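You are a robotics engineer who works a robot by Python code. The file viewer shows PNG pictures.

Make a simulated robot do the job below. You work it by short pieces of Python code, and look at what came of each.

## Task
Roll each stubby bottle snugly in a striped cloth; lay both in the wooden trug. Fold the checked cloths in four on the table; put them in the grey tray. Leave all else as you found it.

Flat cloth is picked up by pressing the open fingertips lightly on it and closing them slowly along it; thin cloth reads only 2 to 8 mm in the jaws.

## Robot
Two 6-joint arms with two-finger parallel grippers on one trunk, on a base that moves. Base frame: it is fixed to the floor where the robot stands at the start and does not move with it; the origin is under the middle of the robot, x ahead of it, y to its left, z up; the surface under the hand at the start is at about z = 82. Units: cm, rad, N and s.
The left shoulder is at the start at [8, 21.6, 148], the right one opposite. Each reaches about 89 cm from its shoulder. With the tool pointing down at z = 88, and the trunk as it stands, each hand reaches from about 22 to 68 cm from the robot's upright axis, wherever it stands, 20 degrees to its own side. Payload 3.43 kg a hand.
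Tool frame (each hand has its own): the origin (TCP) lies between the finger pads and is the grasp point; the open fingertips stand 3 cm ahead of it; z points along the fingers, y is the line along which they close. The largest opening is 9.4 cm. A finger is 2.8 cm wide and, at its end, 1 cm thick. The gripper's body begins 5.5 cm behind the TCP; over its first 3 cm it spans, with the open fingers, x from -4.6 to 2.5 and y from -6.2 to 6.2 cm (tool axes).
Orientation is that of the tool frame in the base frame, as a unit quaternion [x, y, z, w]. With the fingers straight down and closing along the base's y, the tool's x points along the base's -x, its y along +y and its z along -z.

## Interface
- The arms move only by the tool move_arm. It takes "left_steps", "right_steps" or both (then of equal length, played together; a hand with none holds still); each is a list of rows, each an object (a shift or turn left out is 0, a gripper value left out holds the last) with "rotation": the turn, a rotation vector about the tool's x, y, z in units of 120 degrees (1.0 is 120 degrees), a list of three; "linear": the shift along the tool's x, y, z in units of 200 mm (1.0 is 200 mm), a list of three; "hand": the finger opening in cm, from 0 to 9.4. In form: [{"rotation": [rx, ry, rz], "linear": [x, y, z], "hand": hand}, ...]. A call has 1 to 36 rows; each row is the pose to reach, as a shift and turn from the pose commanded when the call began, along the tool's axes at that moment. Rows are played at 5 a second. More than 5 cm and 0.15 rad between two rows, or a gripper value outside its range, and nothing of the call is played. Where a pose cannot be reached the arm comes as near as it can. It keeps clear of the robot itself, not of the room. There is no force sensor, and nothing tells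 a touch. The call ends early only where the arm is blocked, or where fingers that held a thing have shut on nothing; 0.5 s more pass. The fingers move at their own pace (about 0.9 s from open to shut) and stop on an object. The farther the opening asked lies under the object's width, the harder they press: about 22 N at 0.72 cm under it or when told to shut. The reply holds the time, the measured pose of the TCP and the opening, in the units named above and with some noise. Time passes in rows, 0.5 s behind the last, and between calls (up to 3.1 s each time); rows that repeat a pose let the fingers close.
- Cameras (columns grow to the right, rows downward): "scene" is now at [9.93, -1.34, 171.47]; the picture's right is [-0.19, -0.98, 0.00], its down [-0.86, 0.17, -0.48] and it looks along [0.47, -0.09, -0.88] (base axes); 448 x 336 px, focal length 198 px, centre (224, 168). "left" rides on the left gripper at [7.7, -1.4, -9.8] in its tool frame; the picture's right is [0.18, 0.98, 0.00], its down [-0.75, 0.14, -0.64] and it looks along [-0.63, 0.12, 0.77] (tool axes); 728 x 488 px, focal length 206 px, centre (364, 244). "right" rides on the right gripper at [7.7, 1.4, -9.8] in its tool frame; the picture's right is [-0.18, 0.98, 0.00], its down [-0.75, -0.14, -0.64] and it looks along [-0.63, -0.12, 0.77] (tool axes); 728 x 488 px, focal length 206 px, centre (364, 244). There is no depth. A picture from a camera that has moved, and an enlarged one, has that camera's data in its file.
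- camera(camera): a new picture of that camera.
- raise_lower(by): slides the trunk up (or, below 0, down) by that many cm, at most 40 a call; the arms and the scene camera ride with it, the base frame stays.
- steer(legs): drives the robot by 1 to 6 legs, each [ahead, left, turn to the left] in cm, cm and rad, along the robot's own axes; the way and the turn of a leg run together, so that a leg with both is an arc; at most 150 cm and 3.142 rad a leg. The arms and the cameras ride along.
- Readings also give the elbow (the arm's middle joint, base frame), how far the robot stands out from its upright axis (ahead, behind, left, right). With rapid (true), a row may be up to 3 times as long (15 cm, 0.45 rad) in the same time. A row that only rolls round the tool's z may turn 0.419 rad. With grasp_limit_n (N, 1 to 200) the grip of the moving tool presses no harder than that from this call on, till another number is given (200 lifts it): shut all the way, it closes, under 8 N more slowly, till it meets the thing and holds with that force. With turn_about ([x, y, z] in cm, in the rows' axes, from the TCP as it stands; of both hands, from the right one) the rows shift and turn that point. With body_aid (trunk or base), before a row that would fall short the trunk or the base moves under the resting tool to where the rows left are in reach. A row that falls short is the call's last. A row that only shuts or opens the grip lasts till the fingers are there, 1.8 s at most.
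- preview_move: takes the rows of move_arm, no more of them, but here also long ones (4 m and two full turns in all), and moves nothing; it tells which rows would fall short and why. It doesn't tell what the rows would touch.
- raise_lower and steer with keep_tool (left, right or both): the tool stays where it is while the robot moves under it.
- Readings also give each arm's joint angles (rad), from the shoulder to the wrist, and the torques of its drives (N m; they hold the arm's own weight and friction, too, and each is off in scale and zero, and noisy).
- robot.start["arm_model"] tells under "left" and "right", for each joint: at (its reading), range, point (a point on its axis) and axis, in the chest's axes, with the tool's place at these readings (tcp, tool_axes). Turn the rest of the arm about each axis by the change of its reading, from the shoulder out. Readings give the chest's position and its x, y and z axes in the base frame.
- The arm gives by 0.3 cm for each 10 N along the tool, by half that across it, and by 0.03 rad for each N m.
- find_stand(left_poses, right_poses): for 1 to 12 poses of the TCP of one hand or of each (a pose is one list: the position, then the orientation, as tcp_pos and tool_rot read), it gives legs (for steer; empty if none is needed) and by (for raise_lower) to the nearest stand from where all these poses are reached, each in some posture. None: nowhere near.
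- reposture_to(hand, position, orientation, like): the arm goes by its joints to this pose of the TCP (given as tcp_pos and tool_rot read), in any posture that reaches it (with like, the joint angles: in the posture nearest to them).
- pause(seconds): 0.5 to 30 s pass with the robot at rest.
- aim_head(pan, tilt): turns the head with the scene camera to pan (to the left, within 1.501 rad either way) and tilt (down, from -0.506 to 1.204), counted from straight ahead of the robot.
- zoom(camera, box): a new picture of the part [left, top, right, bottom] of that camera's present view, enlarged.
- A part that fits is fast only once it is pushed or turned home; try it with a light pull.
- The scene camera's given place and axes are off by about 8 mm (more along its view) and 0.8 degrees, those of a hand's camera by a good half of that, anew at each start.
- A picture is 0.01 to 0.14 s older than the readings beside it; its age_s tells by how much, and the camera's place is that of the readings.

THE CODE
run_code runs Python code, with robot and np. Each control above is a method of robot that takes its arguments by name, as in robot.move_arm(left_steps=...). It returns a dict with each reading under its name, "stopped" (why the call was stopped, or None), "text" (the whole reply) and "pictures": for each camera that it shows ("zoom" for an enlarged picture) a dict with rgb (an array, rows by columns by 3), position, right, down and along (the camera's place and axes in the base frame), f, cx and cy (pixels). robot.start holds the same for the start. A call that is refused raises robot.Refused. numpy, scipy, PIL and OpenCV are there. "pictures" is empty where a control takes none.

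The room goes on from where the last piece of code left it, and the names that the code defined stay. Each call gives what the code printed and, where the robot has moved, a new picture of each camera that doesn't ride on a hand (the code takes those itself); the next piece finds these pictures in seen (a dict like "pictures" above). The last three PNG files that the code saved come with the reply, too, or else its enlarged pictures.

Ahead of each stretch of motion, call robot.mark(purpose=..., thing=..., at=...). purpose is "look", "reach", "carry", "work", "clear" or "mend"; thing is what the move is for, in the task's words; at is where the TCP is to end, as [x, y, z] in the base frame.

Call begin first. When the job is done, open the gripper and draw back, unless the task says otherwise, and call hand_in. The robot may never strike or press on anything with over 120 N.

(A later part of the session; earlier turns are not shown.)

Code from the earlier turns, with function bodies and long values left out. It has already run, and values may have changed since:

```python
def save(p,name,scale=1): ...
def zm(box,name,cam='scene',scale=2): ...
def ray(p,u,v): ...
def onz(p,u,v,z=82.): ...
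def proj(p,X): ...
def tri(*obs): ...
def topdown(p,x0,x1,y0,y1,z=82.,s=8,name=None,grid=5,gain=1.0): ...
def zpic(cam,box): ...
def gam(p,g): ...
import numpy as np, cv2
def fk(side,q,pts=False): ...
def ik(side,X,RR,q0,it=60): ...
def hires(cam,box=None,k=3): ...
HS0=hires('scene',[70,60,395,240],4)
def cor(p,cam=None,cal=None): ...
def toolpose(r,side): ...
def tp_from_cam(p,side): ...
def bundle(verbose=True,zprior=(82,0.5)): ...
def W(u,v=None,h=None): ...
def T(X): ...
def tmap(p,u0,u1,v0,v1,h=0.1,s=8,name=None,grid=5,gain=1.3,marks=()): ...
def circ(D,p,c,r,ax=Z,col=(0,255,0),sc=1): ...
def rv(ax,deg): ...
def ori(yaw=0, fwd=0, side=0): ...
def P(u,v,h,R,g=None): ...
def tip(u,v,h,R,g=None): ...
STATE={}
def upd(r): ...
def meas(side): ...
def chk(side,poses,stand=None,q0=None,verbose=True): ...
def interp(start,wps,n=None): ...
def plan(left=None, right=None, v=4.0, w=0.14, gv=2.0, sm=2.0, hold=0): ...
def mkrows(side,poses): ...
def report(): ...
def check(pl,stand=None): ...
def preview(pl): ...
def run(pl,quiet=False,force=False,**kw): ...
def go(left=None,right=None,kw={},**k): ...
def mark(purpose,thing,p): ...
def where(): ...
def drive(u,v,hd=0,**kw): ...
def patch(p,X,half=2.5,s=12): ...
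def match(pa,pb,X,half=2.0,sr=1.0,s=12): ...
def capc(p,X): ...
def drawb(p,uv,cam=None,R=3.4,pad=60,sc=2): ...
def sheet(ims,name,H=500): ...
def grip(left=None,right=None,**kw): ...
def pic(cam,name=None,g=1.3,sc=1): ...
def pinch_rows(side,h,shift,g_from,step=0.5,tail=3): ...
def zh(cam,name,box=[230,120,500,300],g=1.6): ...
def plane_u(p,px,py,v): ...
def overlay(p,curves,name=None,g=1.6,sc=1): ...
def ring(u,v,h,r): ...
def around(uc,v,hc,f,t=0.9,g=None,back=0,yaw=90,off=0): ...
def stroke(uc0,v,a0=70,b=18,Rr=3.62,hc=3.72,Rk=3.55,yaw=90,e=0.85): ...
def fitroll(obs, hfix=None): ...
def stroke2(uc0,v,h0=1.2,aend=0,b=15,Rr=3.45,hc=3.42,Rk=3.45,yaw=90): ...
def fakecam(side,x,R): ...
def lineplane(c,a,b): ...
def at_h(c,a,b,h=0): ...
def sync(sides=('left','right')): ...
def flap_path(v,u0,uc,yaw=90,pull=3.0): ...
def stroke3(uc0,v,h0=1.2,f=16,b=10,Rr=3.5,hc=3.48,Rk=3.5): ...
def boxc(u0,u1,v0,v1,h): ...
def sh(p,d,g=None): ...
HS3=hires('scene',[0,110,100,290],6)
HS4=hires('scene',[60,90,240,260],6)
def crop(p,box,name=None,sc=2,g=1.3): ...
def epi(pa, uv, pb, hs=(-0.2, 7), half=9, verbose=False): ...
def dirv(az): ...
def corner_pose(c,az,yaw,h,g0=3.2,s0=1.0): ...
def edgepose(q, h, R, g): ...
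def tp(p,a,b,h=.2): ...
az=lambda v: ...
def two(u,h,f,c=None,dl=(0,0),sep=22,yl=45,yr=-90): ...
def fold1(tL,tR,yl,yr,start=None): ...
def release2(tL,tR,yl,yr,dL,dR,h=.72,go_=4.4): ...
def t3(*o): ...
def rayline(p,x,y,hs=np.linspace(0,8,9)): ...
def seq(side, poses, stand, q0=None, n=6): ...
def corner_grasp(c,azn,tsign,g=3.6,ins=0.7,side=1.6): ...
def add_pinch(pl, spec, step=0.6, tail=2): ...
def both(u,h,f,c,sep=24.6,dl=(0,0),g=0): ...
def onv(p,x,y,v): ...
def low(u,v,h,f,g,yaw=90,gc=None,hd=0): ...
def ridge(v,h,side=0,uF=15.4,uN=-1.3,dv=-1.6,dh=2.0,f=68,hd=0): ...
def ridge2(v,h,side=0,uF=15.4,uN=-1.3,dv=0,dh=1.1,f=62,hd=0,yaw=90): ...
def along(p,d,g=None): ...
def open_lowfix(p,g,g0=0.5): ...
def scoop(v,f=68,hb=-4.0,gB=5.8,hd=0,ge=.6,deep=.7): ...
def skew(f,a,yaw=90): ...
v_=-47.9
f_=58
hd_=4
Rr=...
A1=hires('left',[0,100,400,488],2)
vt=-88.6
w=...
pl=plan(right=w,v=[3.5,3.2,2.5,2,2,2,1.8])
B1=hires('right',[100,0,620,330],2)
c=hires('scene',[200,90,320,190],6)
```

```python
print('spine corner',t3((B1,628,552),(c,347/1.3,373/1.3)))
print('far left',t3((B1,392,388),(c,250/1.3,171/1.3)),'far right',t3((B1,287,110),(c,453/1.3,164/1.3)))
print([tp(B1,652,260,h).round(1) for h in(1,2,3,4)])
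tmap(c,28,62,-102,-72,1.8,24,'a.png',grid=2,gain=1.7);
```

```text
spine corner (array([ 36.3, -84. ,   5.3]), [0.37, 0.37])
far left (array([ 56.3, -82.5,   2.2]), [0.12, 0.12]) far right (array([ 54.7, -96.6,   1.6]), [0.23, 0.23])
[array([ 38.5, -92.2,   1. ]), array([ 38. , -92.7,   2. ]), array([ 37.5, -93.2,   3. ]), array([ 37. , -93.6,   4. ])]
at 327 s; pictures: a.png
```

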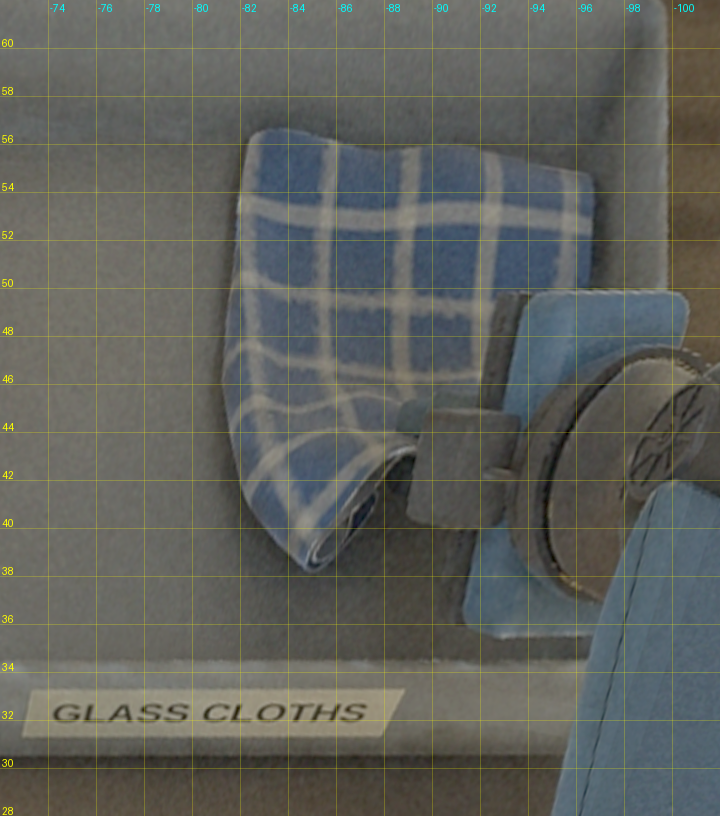

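```python
def hand_pts(p):
    X,R,g=p;pts=[]
    for s in(-1,1):
        for z,t in((3,1.0),(1.5,1.4),(-2,2.0),(-5.5,2.4)):
            for x in(-1.4,1.4): pts.append([x,s*(max(g,.7)/2+t),z])
        for x in(-4.6,2.5):
            for y in np.linspace(0,6.2,8):
                for z in(-5.5,-8.5): pts.append([x,s*y,z])
    pts=np.array(pts);dense=[pts]
    for s in(-1,1):
        for x in(-1.4,1.4):
            z=np.linspace(3,-5.5,18);dense.append(np.stack([z*0+x,s*(max(g,.7)/2+np.interp(-z,[-3,-1.5,2,5.5],[1,1.4,2,2.4])),z],1))
    return X+np.vstack(dense)@R.T
def tray_clear(ps):
    m=99
    for p in ps:
        Q=hand_pts(p);dz=np.maximum(Q[:,2]-6,0)
        ins=(Q[:,1]<-62.5)&(Q[:,1]>-98.2)
        d=np.hypot(Q[:,0]-31.75,dz)[ins]
        ins2=(Q[:,0]>31.4)&(Q[:,0]<58.4)
        d2=np.hypot(np.minimum(abs(Q[:,1]+63),abs(Q[:,1]+97.7)),dz)[ins2]
        m=min(m,d.min() if len(d) else 99,d2.min() if len(d2) else 99)
    return round(float(m),2)
E=tip(39.0,-88.1,2.3,skew(40,8),0);E2=open_lowfix(E,3.2,.7);E3=along(E2,-3.6);E4=sh(along(E3,-3),[0,1,5])
pl=plan(right=[E,E2,E3,E4],v=[1.4,1,1.4,2.6],gv=1.0,sm=1.2)
print('clear',tray_clear(pl['right']))
mark('clear','blue checked cloth',list(E4[0]))
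if tray_clear(pl['right'])>.7:
    run(pl)
    B1=hires('right',[100,0,620,330],2);save(gam(B1,1.7),'b.png',1)
    c=hires('scene',[200,90,320,190],6);save(gam(c,1.7),'c.png',1.3)
```

```text
clear 0.58
at 327 s; pictures: none, as the robot has not moved
```

```python
E=tip(39.1,-88.1,2.4,skew(37,7),0);E2=open_lowfix(E,3.2,.7);E3=sh(along(E2,-3.4),[0,0,.3]);E4=sh(along(E3,-2),[0,1,6])
pl=plan(right=[E,E2,E3,E4],v=[1.4,1,1.4,2.6],gv=1.0,sm=1.2)
print('clear',[tray_clear([p]) for p in pl['right']])
if tray_clear(pl['right'])>.7:
    run(pl)
    B1=hires('right',[100,0,620,330],2);save(gam(B1,1.7),'b.png',1)
    c=hires('scene',[200,90,320,190],6);save(gam(c,1.7),'c.png',1.3)
```

```text
clear [1.24, 1.16, 0.98, 0.92, 0.83, 0.91, 1.17, 1.4, 1.7, 2.84, 4.37, 6.01, 6.8]
right 13 rows; max err 0.01 min margin 0.72 min elbow h 26 max dq 0.09 q end [ 0.2   0.28  1.62  0.25 -1.29 -1.81]
clock 329.6
left tcp [ 29.66 -36.74  11.73] d [-0.27  0.15  0.02] drot [-0.  -0.2  0. ] grip 3.88 tq [-1.85, 14.8, -0.15, 7.21, 0.53, -0.21, 0.08]
right tcp [ 34.78 -88.03  16.18] d [-0.3   0.09  0.07] drot [ 0.   0.2 -0.1] grip 3.16 tq [-0.15, 16.92, 1.89, 8.02, 0.42, 0.26, -0.07]
at 330 s; pictures: scene, b.png, c.png
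```

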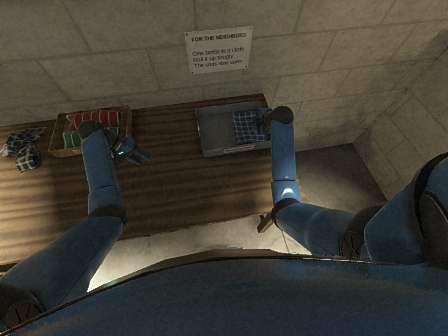

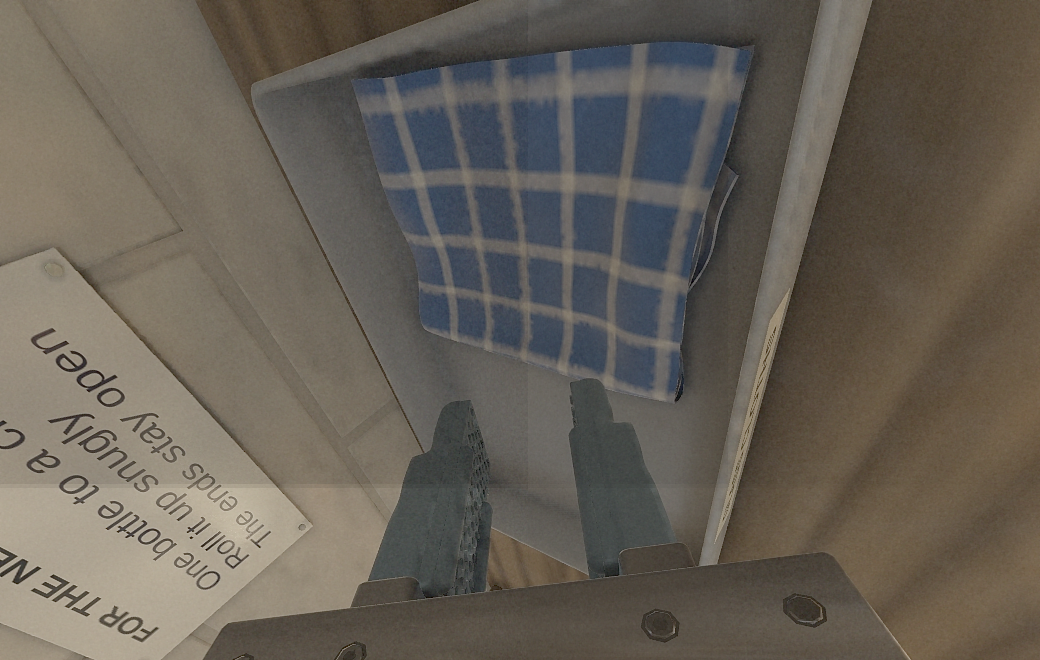

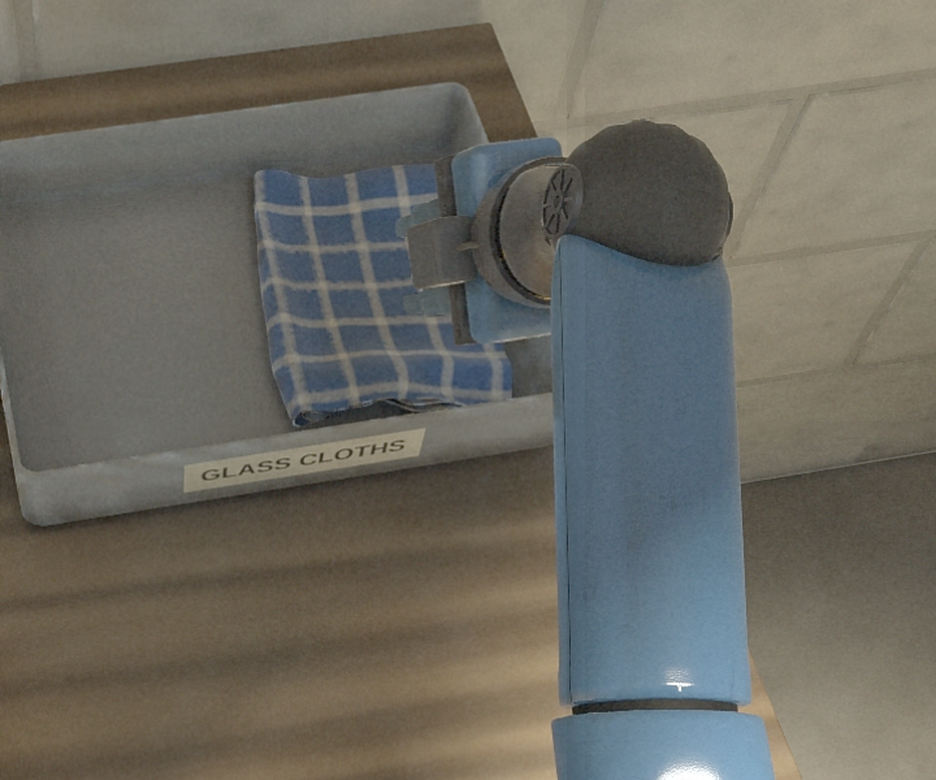

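```python
z=hires('right',[400,0,520,220],5);save(gam(z,2.0),'a.png',1)
z=hires('scene',[228,128,274,152],6);save(gam(z,2.0),'b.png',3.6)
tmap(B1,30,60,-100,-76,1.8,30,'c.png',grid=2,gain=1.9);
```

```text
at 330 s; pictures: a.png, b.png, c.png
```

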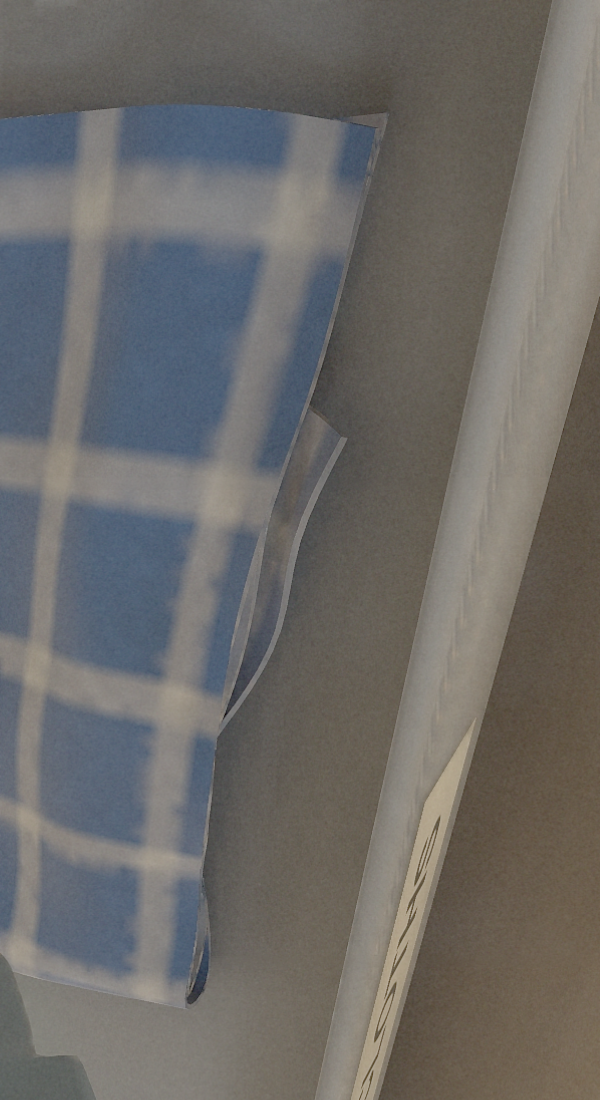

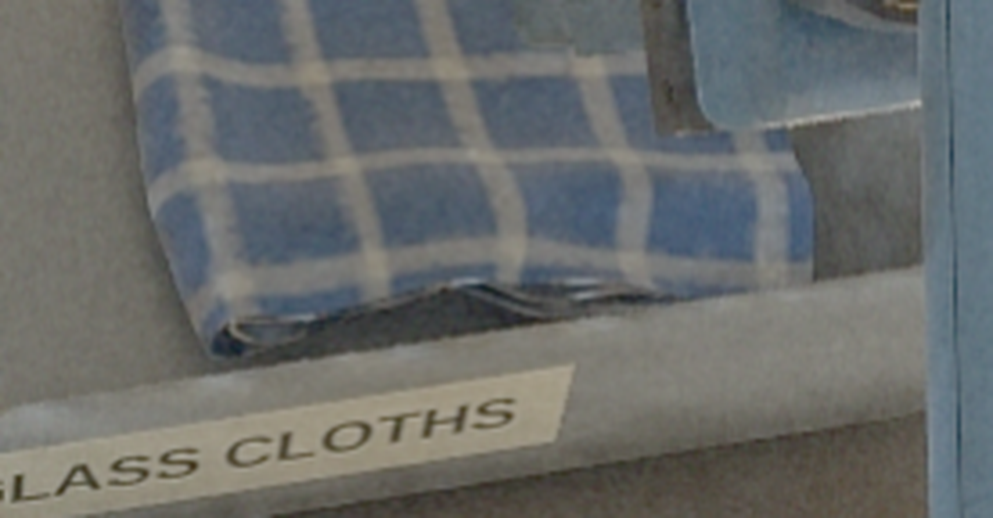

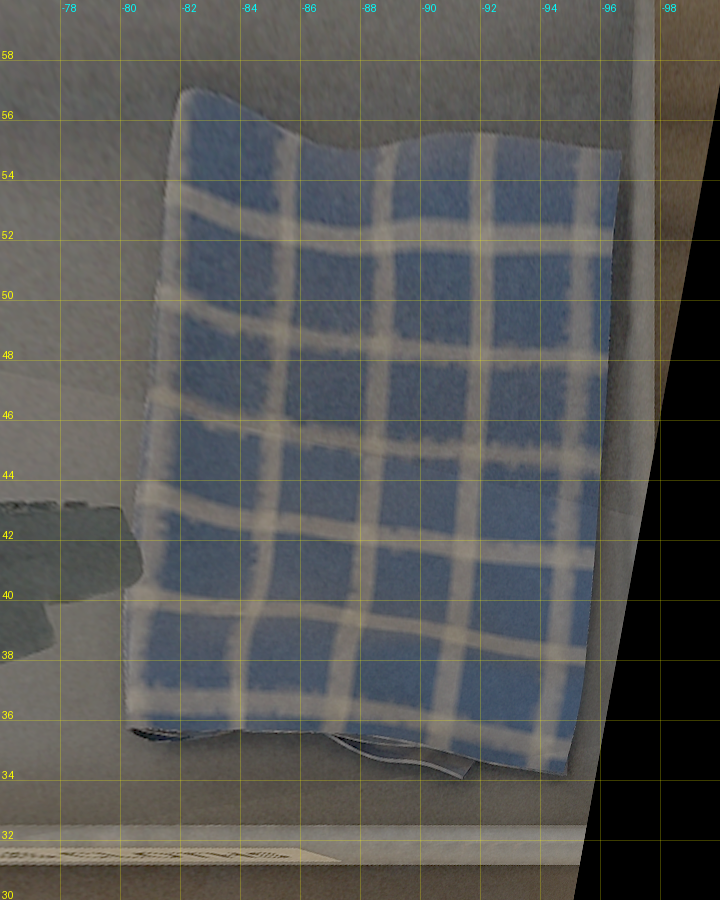

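```python
for k in ('HS0','HS1','HS3','HS4','HL3','HL4'):
    p=globals()[k];print(k,p['rgb'].shape,T(p['position']).round(0),round(p['f']))
tmap(HS4,24,70,4,58,1.5,20,'a.png',grid=5,gain=1.6)
tmap(HS3,24,70,4,58,1.5,20,'b.png',grid=5,gain=1.6)
tmap(HS0,24,70,4,58,1.5,20,'c.png',grid=5,gain=1.6);
```

```text
HS0 (720, 1300, 3) [-29.   2.  90.] 791
HS1 (840, 1632, 3) [-15.  -8.  86.] 791
HS3 (1080, 600, 3) [-10. -40.  74.] 1186
HS4 (1020, 1080, 3) [-18.   6.  88.] 1186
HL3 (550, 950, 3) [38. -6. 27.] 1030
HL4 (750, 1150, 3) [30. 41. 41.] 1030
at 330 s; pictures: a.png, b.png, c.png
```

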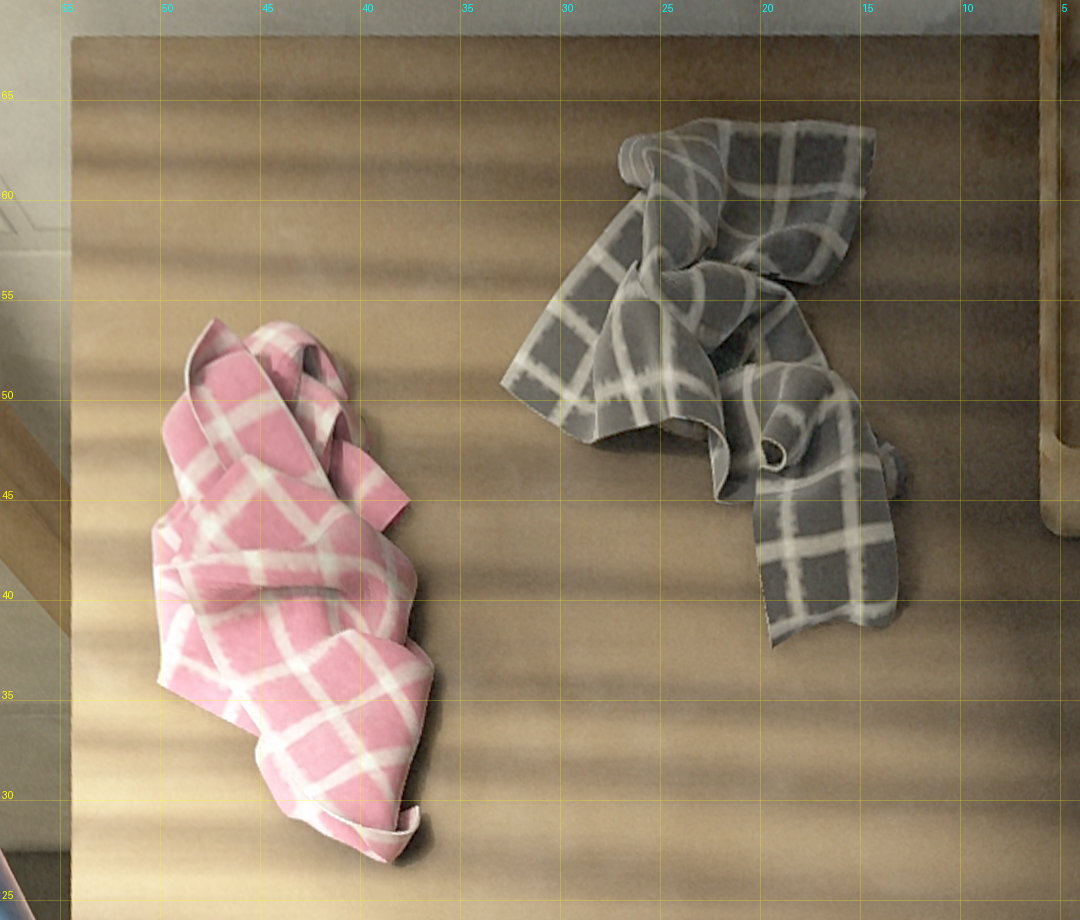

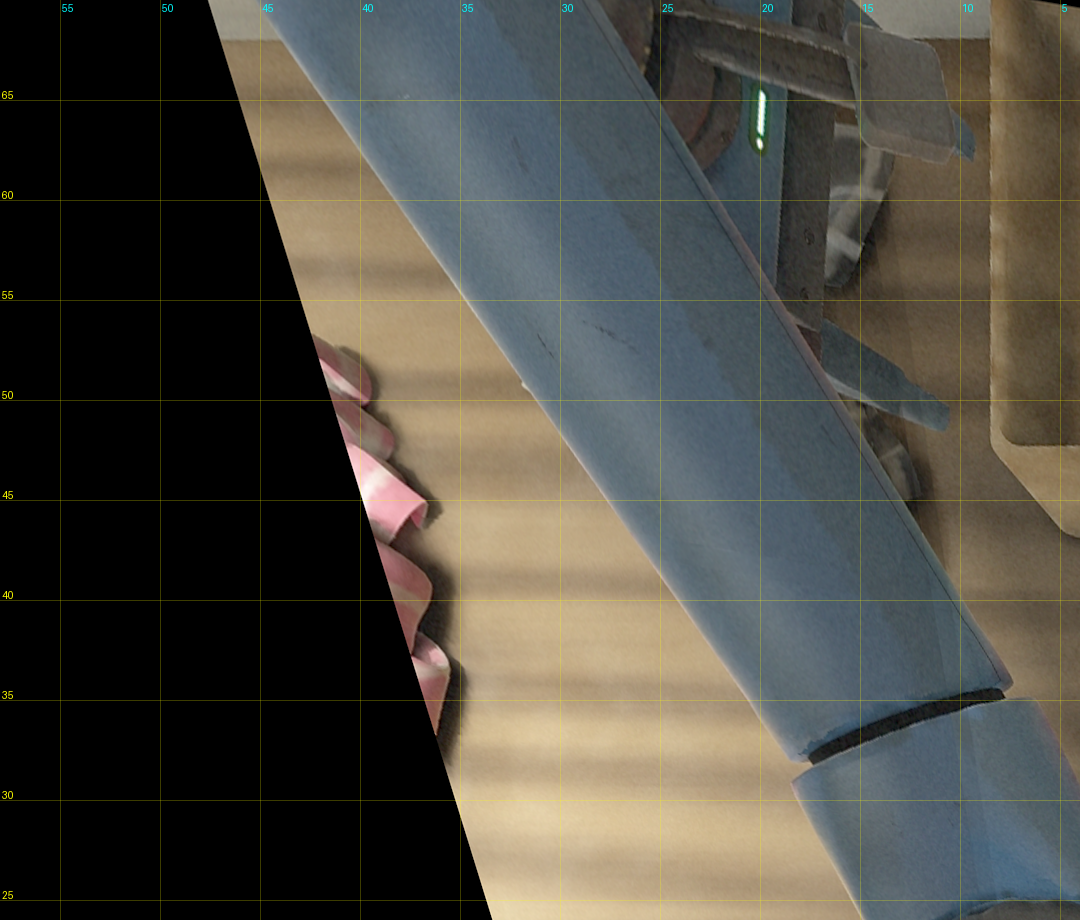

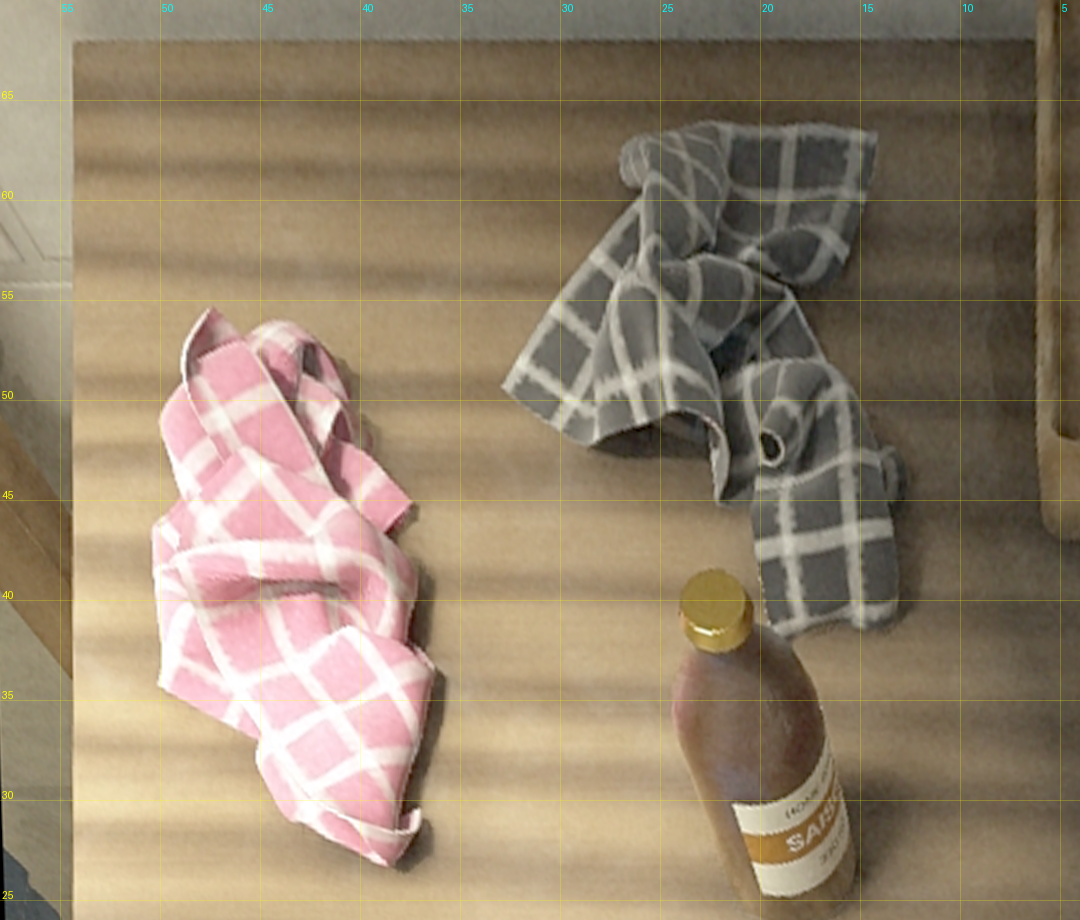

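```python
XL,nL=corner_grasp((51.5,33.2),-35,-1);XR,nR=corner_grasp((38.3,19.6),-85,1)
print(XL,XR)
for st in((-18.5,12,132),(-18.5,12,135)):
    print(st)
    seq('left',[tip(45,30,12,ori(-60,10)),tip(XL[0]-1,XL[1],7,ori(-110,5)),tip(XL[0],XL[1],.25,ori(-125)),tip(XL[0]+1.5,XL[1]-1,.25,ori(-125)),tip(48,31,12,ori(-110,20)),tip(40,30,27,ori(-90,50))],st,q0=[0,.3,0,1.4,0,-1.6,-.5])
    seq('right',[tip(34,8,12,ori(30,10)),tip(XR[0]-1,XR[1],7,ori(5,5)),tip(XR[0],XR[1],.25,ori(5)),tip(39,8,12,ori(40,20)),tip(40,-6,27,ori(90,50))],st,q0=[0,.3,0,1.4,0,-1.6,-.5])
print(STATE['trunk travel left (down, up)'])
```

```text
[52.63 30.46  0.  ] [40.11 17.25  0.  ]
(-18.5, 12, 132)
   l [44.5 30.  15. ] [-0.07  0.57  1.55 -0.01 -1.95 -0.98] err 0.00 mg 0.06 dq 0.48 elb [12. 32. 22.]
   l [51.4 30.5 10. ] [-0.05  0.79  0.99 -0.   -1.69 -1.87] err 0.00 mg 0.10 dq 0.15 elb [18. 32. 27.]
   l [52.6 30.5  3.3] [-0.05  1.09  0.18  0.   -1.26 -2.13] err 0.16 mg 0.14 dq 0.33 elb [23. 32. 37.]
   l [54.1 29.5  3.3] [-0.06  0.92  0.56  0.   -1.46 -2.12] err 1.60 mg 0.07 dq 0.20 elb [20. 32. 31.]
   l [47.  31.  14.8] [-0.05  0.53  1.58 -0.02 -1.76 -1.88] err 0.01 mg 0.24 dq 0.31 elb [11. 32. 21.]
   l [37.7 30.  28.9] [-0.11  0.28  2.33 -0.08 -1.74 -1.52] err 0.00 mg 0.23 dq 0.16 elb [ 3. 32. 17.]
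   r [33.5  8.  15. ] [-0.41  0.39  1.86 -0.08 -2.01 -0.16] err 2.33 mg 0.00 dq 0.46 elb [ 5. -3. 18.]
   r [38.9 17.2 10. ] [-0.51  0.6   1.33 -0.04 -1.86  0.41] err 1.38 mg 0.00 dq 0.10 elb [10.  2. 23.]
   r [40.1 17.2  3.3] [-0.49  0.67  1.01 -0.   -1.67  0.4 ] err 0.00 mg 0.18 dq 0.06 elb [12.  2. 24.]
   r [38.   8.  14.8] [-0.4   0.39  1.81 -0.14 -1.88 -0.36] err 0.00 mg 0.13 dq 0.18 elb [ 5. -3. 18.]
   r [37.7 -6.  28.9] [-0.11  0.28  2.34 -0.08 -1.74 -1.52] err 0.00 mg 0.12 dq 0.19 elb [ 3. -8. 17.]
(-18.5, 12, 135)
   l [44.5 30.  15. ] [-0.07  0.53  1.51 -0.01 -1.87 -0.98] err 0.00 mg 0.14 dq 0.48 elb [11. 32. 24.]
   l [51.4 30.5 10. ] [-0.05  0.78  0.91 -0.   -1.6  -1.87] err 0.00 mg 0.17 dq 0.15 elb [18. 32. 30.]
   l [52.6 30.5  3.3] [-0.05  1.11  0.06  0.   -1.16 -2.13] err 1.81 mg 0.02 dq 0.38 elb [23. 32. 40.]
   l [54.1 29.5  3.3] [-0.06  1.11  0.06  0.   -1.17 -2.12] err 3.15 mg 0.02 dq 0.00 elb [24. 31. 41.]
   l [47.  31.  14.8] [-0.16  0.75  1.2  -2.86  2.01 -3.  ] err 77.03 mg 0.00 dq 2.99 elb [17. 29. 29.]
   l [37.7 30.  28.9] [-0.17  0.42  2.23 -2.86  2.01 -3.  ] err 38.15 mg 0.00 dq 0.26 elb [ 7. 31. 22.]
   r [33.5  8.  15. ] [-0.41  0.34  1.82 -0.08 -2.   -0.15] err 0.00 mg 0.00 dq 0.42 elb [ 4. -3. 20.]
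   r [38.9 17.2 10. ] [-0.51  0.58  1.27 -0.04 -1.78  0.42] err 0.00 mg 0.03 dq 0.11 elb [10.  2. 25.]
   r [40.1 17.2  3.3] [-0.49  0.67  0.9  -0.   -1.57  0.4 ] err 0.00 mg 0.26 dq 0.08 elb [12.  2. 27.]
   r [38.   8.  14.8] [-0.4   0.35  1.77 -0.14 -1.8  -0.35] err 0.01 mg 0.21 dq 0.20 elb [ 4. -3. 21.]
   r [37.7 -6.  28.9] [-0.11  0.21  2.31 -0.08 -1.64 -1.51] err 0.00 mg 0.21 dq 0.20 elb [ 0. -8. 19.]
[-74.3, 9.7]
at 330 s; pictures: none, as the robot has not moved
```

```python
u0,v0,H0,h0=where()
mark('reach','black checked cloth',[44.5,31,13])
go(left=[tip(u0+64,v0+21,22.5,ori(-90,14),3.6)],right=[tip(u0+53,v0-1,22.5,ori(12,24),3.6)],v=4)
drive(-19,12,-3)
S5=hires('scene',[60,40,300,220],5);save(gam(S5,1.6),'c.png',1)
r=robot.raise_lower(by=-12);upd(r);sync();print(r['stopped'],where());report()
A1=hires('left',None,2);B1=hires('right',None,2)
save(gam(A1,1.6),'a.png',.8);save(gam(B1,1.6),'b.png',.8)
```

```text
left 14 rows; max err 0.01 min margin 0.06 min elbow h 29 max dq 0.13 q end [-0.01  0.55  1.62 -0.   -1.93 -1.56]
right 14 rows; max err 0.01 min margin 0.10 min elbow h 25 max dq 0.18 q end [-0.53  0.31  1.97 -0.22 -1.91  0.2 ]
clock 332.9
left tcp [ 33.92 -38.93  25.41] d [-0.29  0.11 -0.  ] drot [ 0.1 -0.   0.2] grip 3.57 tq [-1.96, 16.17, -0.66, 7.32, 0.02, 0.05, -0.04]
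right tcp [ 22.42 -60.98  25.28] d [-0.3   0.05  0.04] drot [-0.2 -0.   0. ] grip 3.43 tq [-0.27, 15.65, 1.88, 6.06, -0.14, 0.17, -0.05]
stopped None now [-19.39  11.14 141.16  -2.22] [66.0, 40.0, 35.0, 38.0]
None (np.float64(-19.407932207666896), np.float64(11.374611830152826), np.float64(129.19), np.float64(-2.2078438222026273))
left tcp [44.34 30.14 13.58] d [-0.04  0.04 -0.07] drot [0. 0. 0.] grip 3.57 tq [-2.0, 15.09, -0.49, 6.52, 0.03, 0.24, -0.05]
right tcp [32.04  8.53 13.36] d [-0.04  0.   -0.07] drot [0. 0. 0.] grip 3.43 tq [-0.05, 15.0, 1.91, 6.07, -0.24, 0.2, -0.02]
at 339 s; pictures: scene, c.png, a.png, b.png
```

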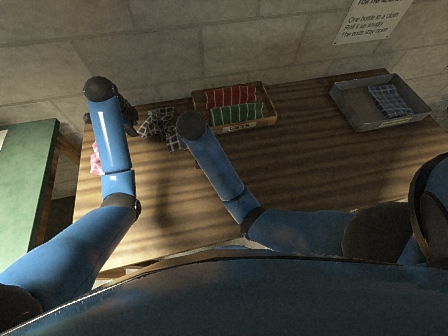

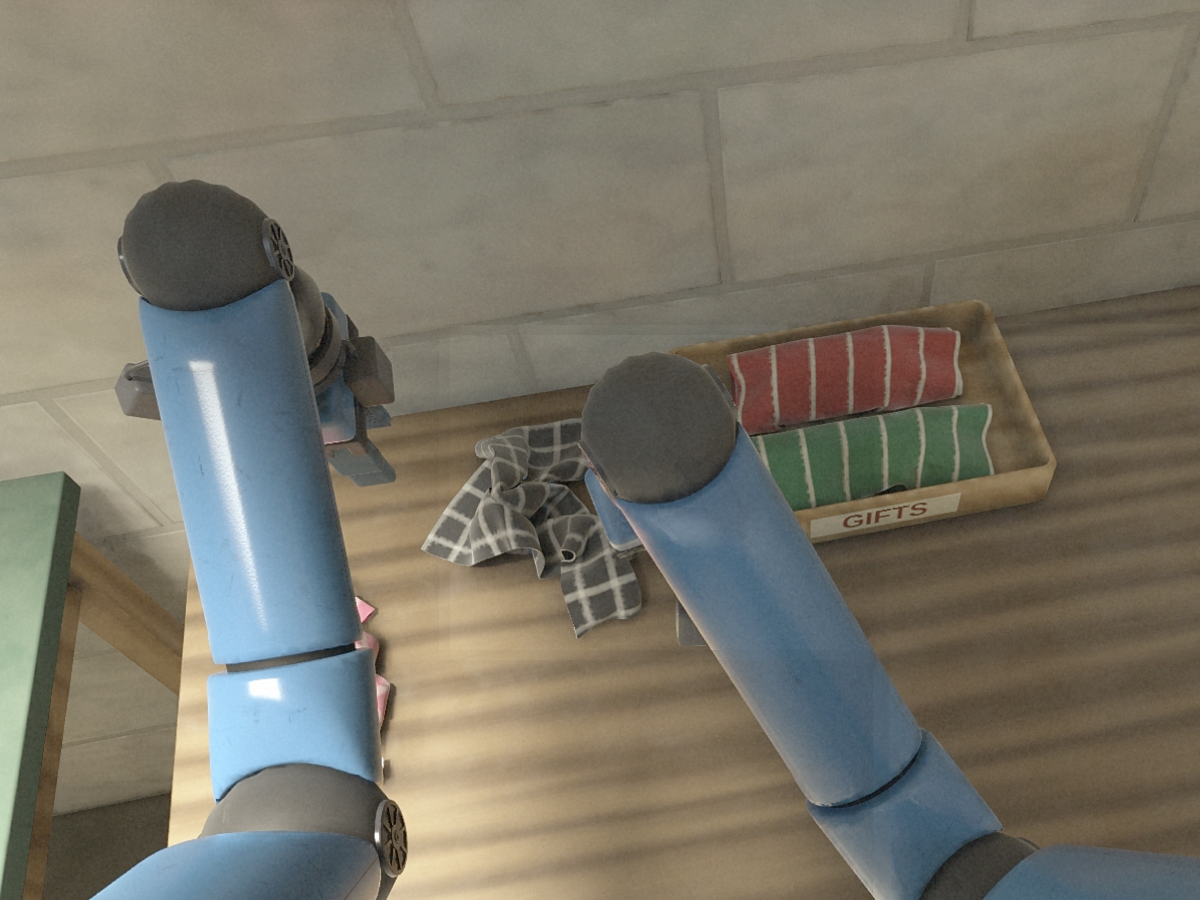

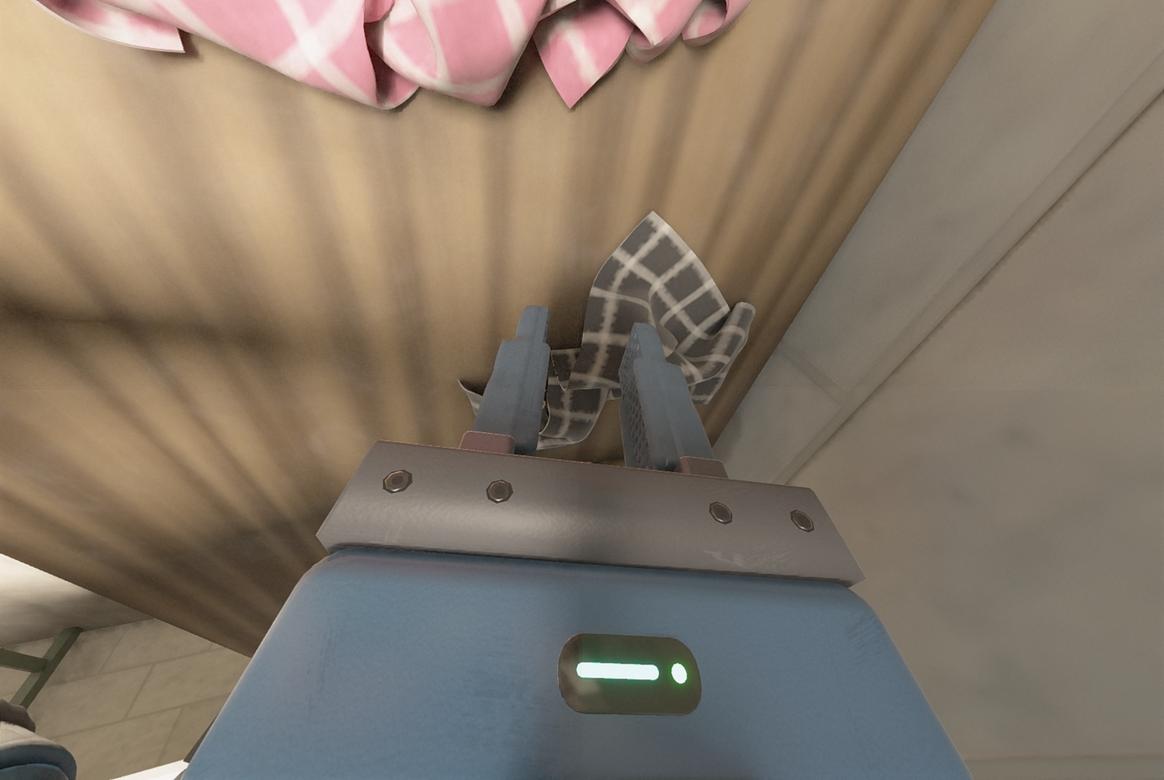

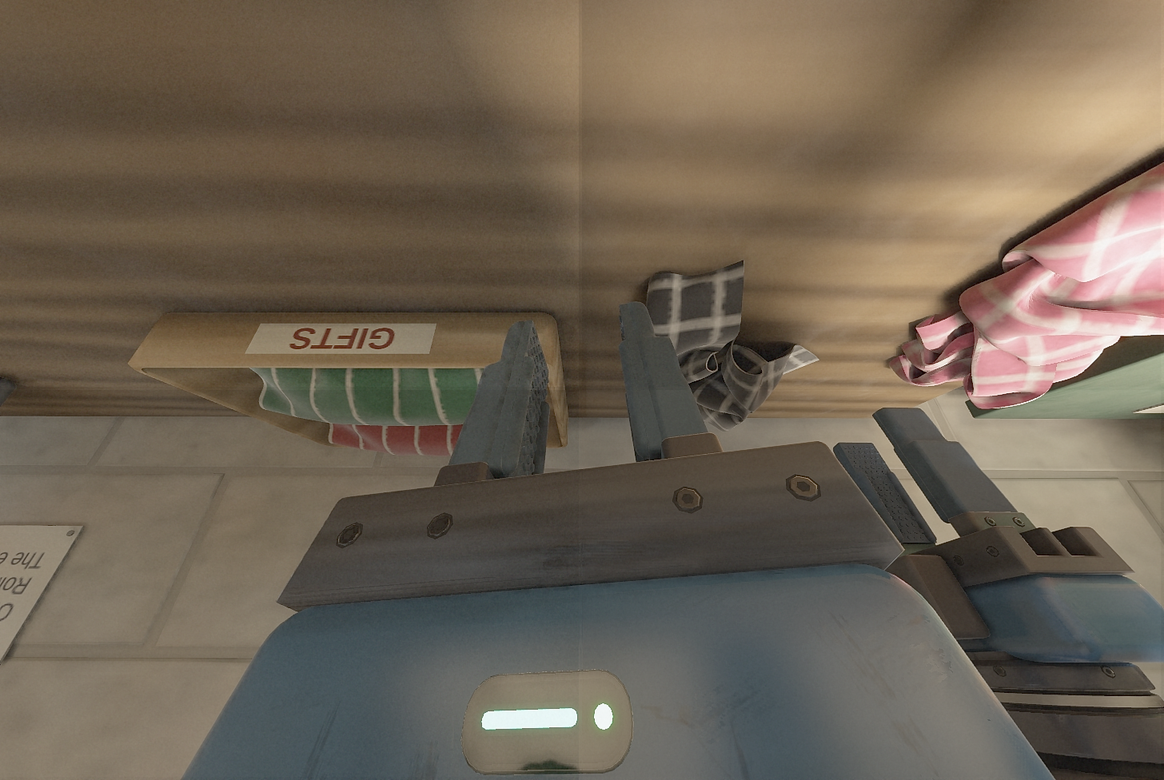

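```python
A2=hires('left',[270,110,490,300],5);B2=hires('right',[380,140,540,280],6)
save(gam(A2,1.8),'a.png',1);save(gam(B2,1.8),'b.png',1.1)
PK1=hires('left',[0,0,500,90],3);PK2=hires('right',[540,80,728,270],5)
save(gam(PK2,1.0),'c.png',1)
```

```text
at 339 s; pictures: a.png, b.png, c.png
```

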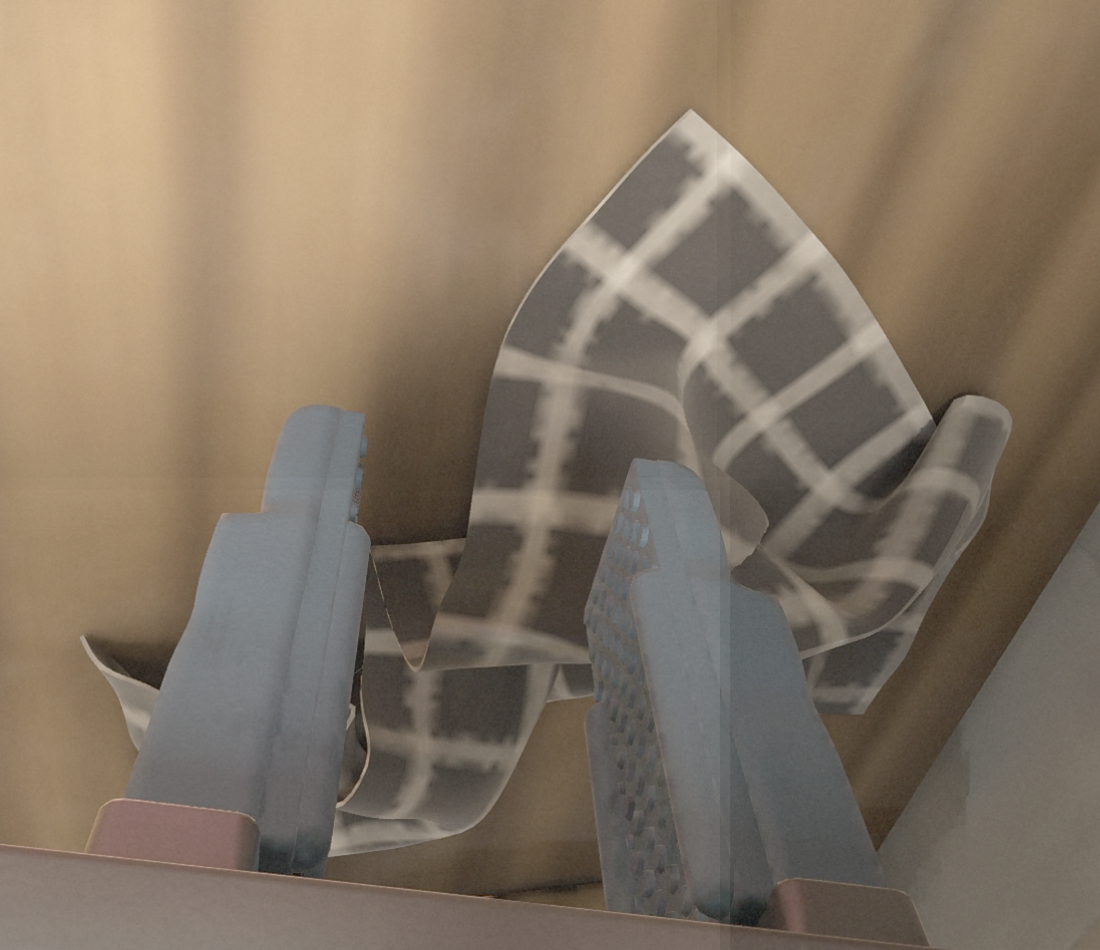

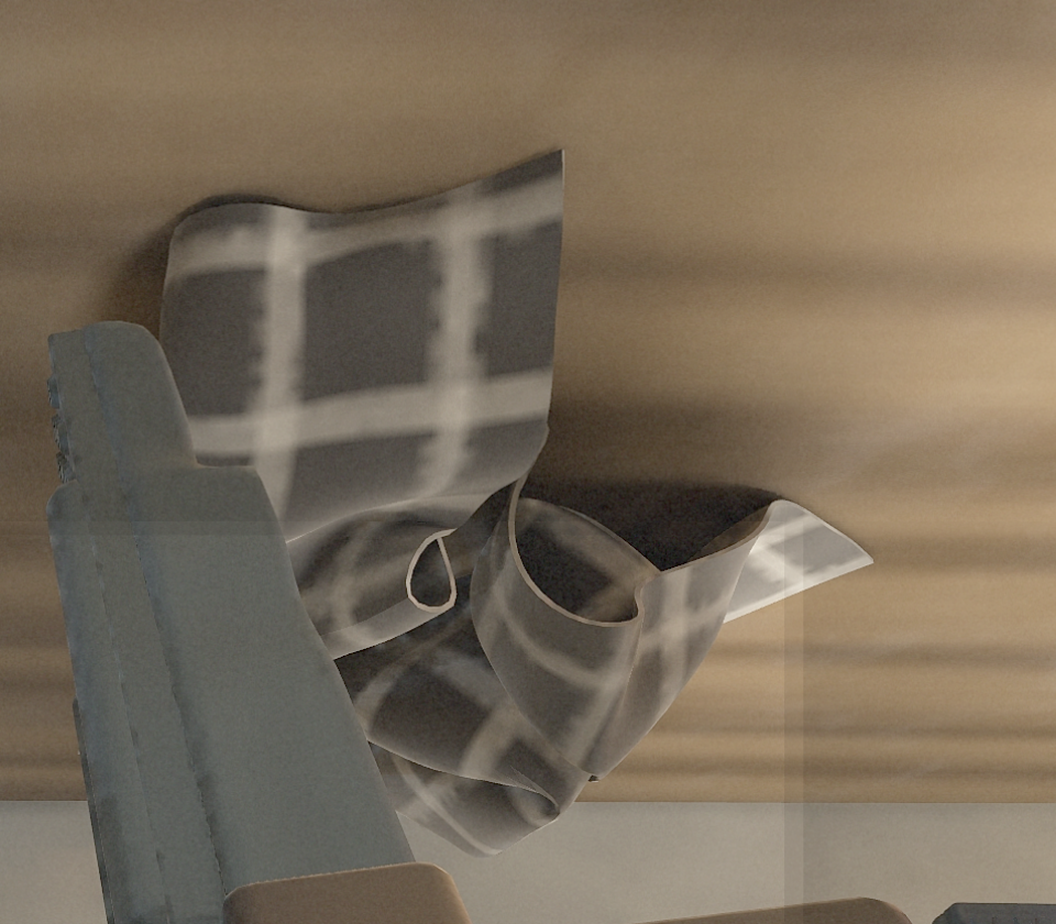

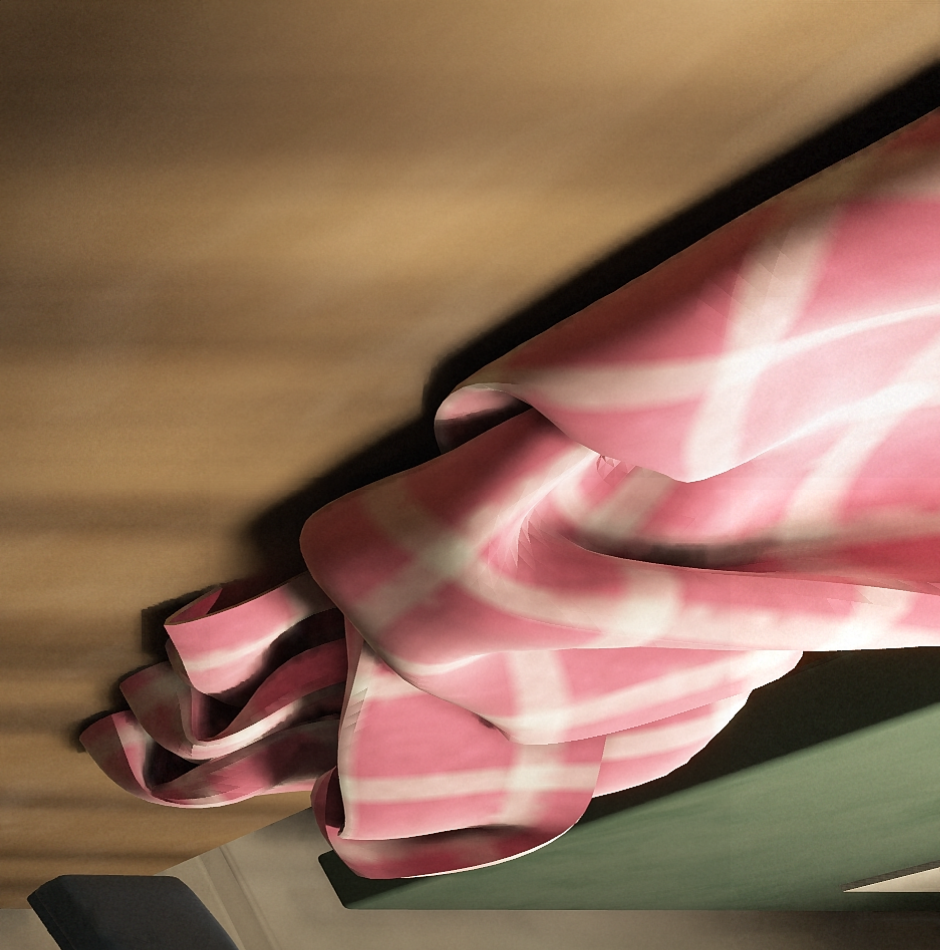

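```python
k=1.1
print('K1',t3((A2,691,109),(B2,873/k,562/k)),t3((A2,691,109),(S5,421,549)))
print('K2',t3((A2,82,636),(B2,563/k,150/k)),t3((S5,577,638),(B2,563/k,150/k)))
for uv in ((718,170),(620,270),(705,338),(805,255),(560,372),(560,250)):
    print('L',uv,[(x.round(1) if hasattr(x,'round') else round(x,2)) for x in epi(A2,uv,S5)])
for uv in ((460,225),(285,245),(455,400),(280,425),(190,255)):
    print('R',uv,[(x.round(1) if hasattr(x,'round') else round(x,2)) for x in epi(B2,(uv[0]/k,uv[1]/k),S5)])
tmap(A2,44,60,22,38,.3,44,'a.png',grid=2,gain=1.8);tmap(B2,34,50,10,26,.5,44,'b.png',grid=2,gain=1.8);tmap(S5,34,60,10,38,.5,30,'c.png',grid=2,gain=1.8);
```

```text
K1 (array([51.8, 33.4,  0.4]), [0.04, 0.04]) (array([51.8, 33.4,  0.2]), [0.03, 0.03])
K2 (array([38.4, 19.7,  0.4]), [0.01, 0.01]) (array([38.4, 19.7,  0.4]), [0.06, 0.06])
L (718, 170) [array([52.9, 32.2,  0.1]), np.float32(1.0)]
L (620, 270) [array([51.2, 29.9,  0. ]), np.float32(1.0)]
L (705, 338) [array([53.6, 28.5,  0.5]), np.float32(0.7)]
L (805, 255) [array([55.7, 30.6,  0.3]), np.float32(1.0)]
L (560, 372) [array([49.3, 28.3,  2.1]), np.float32(0.6)]
L (560, 250) [array([49.6, 30.2,  0. ]), np.float32(1.0)]
R (460, 225) [array([39. , 18. ,  1.4]), np.float32(0.9)]
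R (285, 245) [array([39.2, 15.1,  1.7]), np.float32(0.9)]
R (455, 400) [array([40.6, 18.1,  3.9]), np.float32(0.9)]
R (280, 425) [array([40.9, 15.1,  4.2]), np.float32(0.9)]
R (190, 255) [array([39.3, 13.5,  1.8]), np.float32(0.8)]
at 339 s; pictures: a.png, b.png, c.png
```

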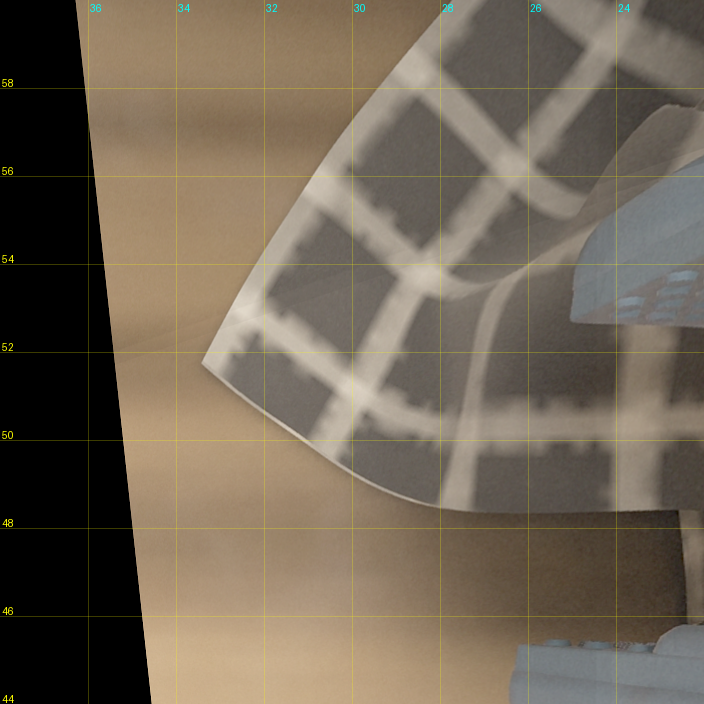

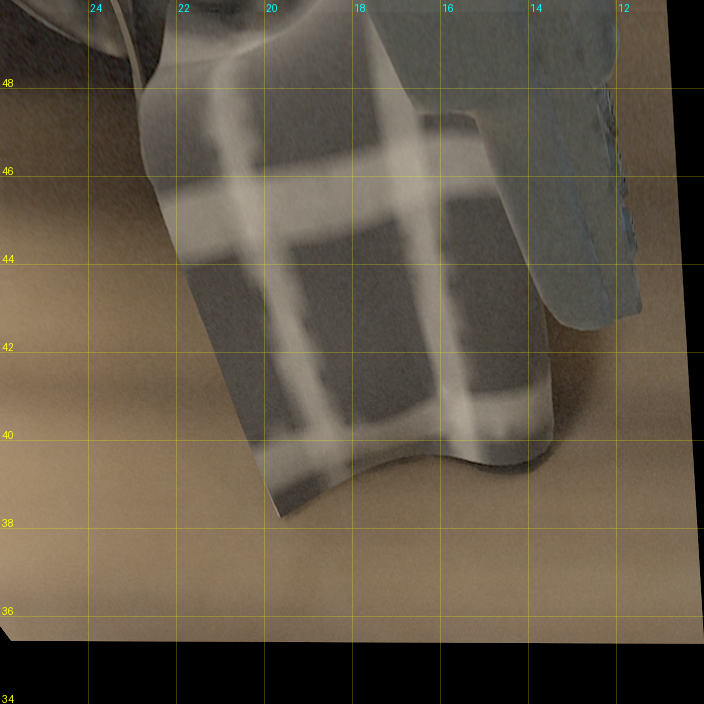

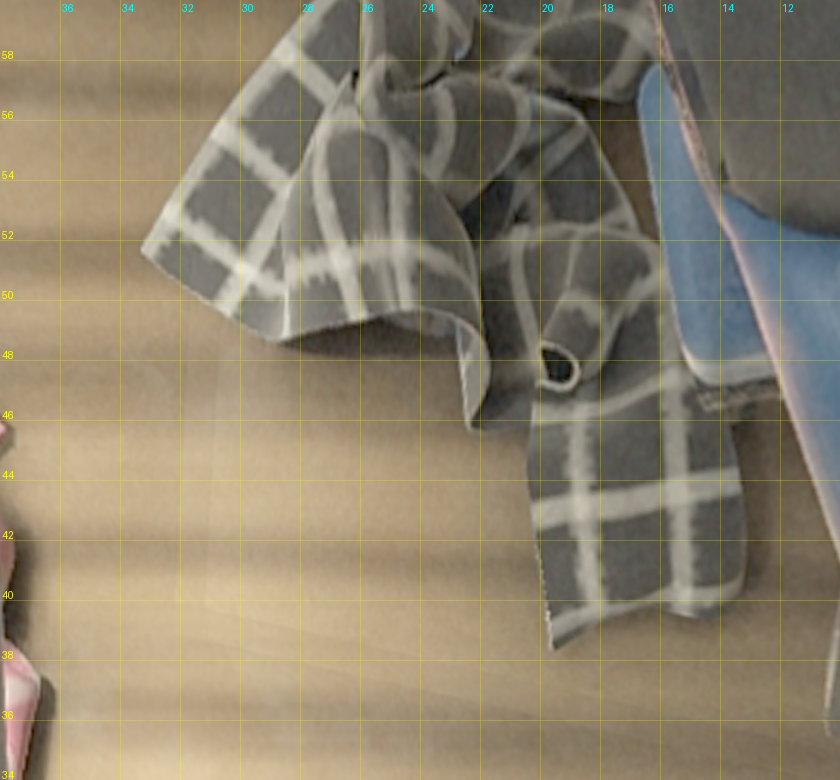

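```python
XL,nL=corner_grasp((51.8,33.4),-35,-1,side=1.55)
RL=ori(-125);RR=ori(2,0,-3);vR=17.35
mark('reach','black checked cloth',[XL[0],XL[1],3.3])
pl=plan(left=[tip(XL[0]-2,XL[1]+.3,6.5,ori(-115,6),3.6),tip(XL[0]-.3,XL[1],3.2,ori(-125,1),3.6),tip(XL[0],XL[1],1.6,RL,3.6),tip(XL[0],XL[1],.23,RL,3.6)],
        right=[tip(36.8,15.5,6.0,ori(6,14),3.3),tip(38.5,vR,3.0,ori(2,7,-3),3.3),tip(39.45,vR,1.6,ori(2,3,-3),3.3),tip(40.0,vR,.3,RR,3.3)],v=[2.5,1.8,1.0,.7],sm=1.2)
preview(pl);run(pl)
A1=hires('left',[270,110,490,300],4);B1=hires('right',[250,110,480,310],4)
save(gam(A1,1.8),'a.png',1);save(gam(B1,1.8),'b.png',1.1)
```

```text
every row is in reach
left 12 rows; max err 0.01 min margin 0.09 min elbow h 19 max dq 0.16 q end [ 0.01  1.    0.46 -0.   -1.46 -2.15]
right 12 rows; max err 0.01 min margin 0.10 min elbow h 14 max dq 0.13 q end [-0.55  0.77  0.91 -0.05 -1.7   0.47]
clock 342.0
left tcp [52.91 30.66  3.49] d [-0.05 -0.04  0.26] drot [ 0.  -0.1  0.2] grip 3.57 tq [-1.92, 17.09, -0.57, 5.9, 0.01, 0.21, 0.0]
right tcp [39.84 17.53  3.53] d [-0.16  0.03  0.23] drot [ 0.  -0.3  0.3] grip 3.23 tq [0.09, 20.54, 1.96, 5.63, 0.0, -0.1, -0.11]
at 342 s; pictures: scene, a.png, b.png
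```

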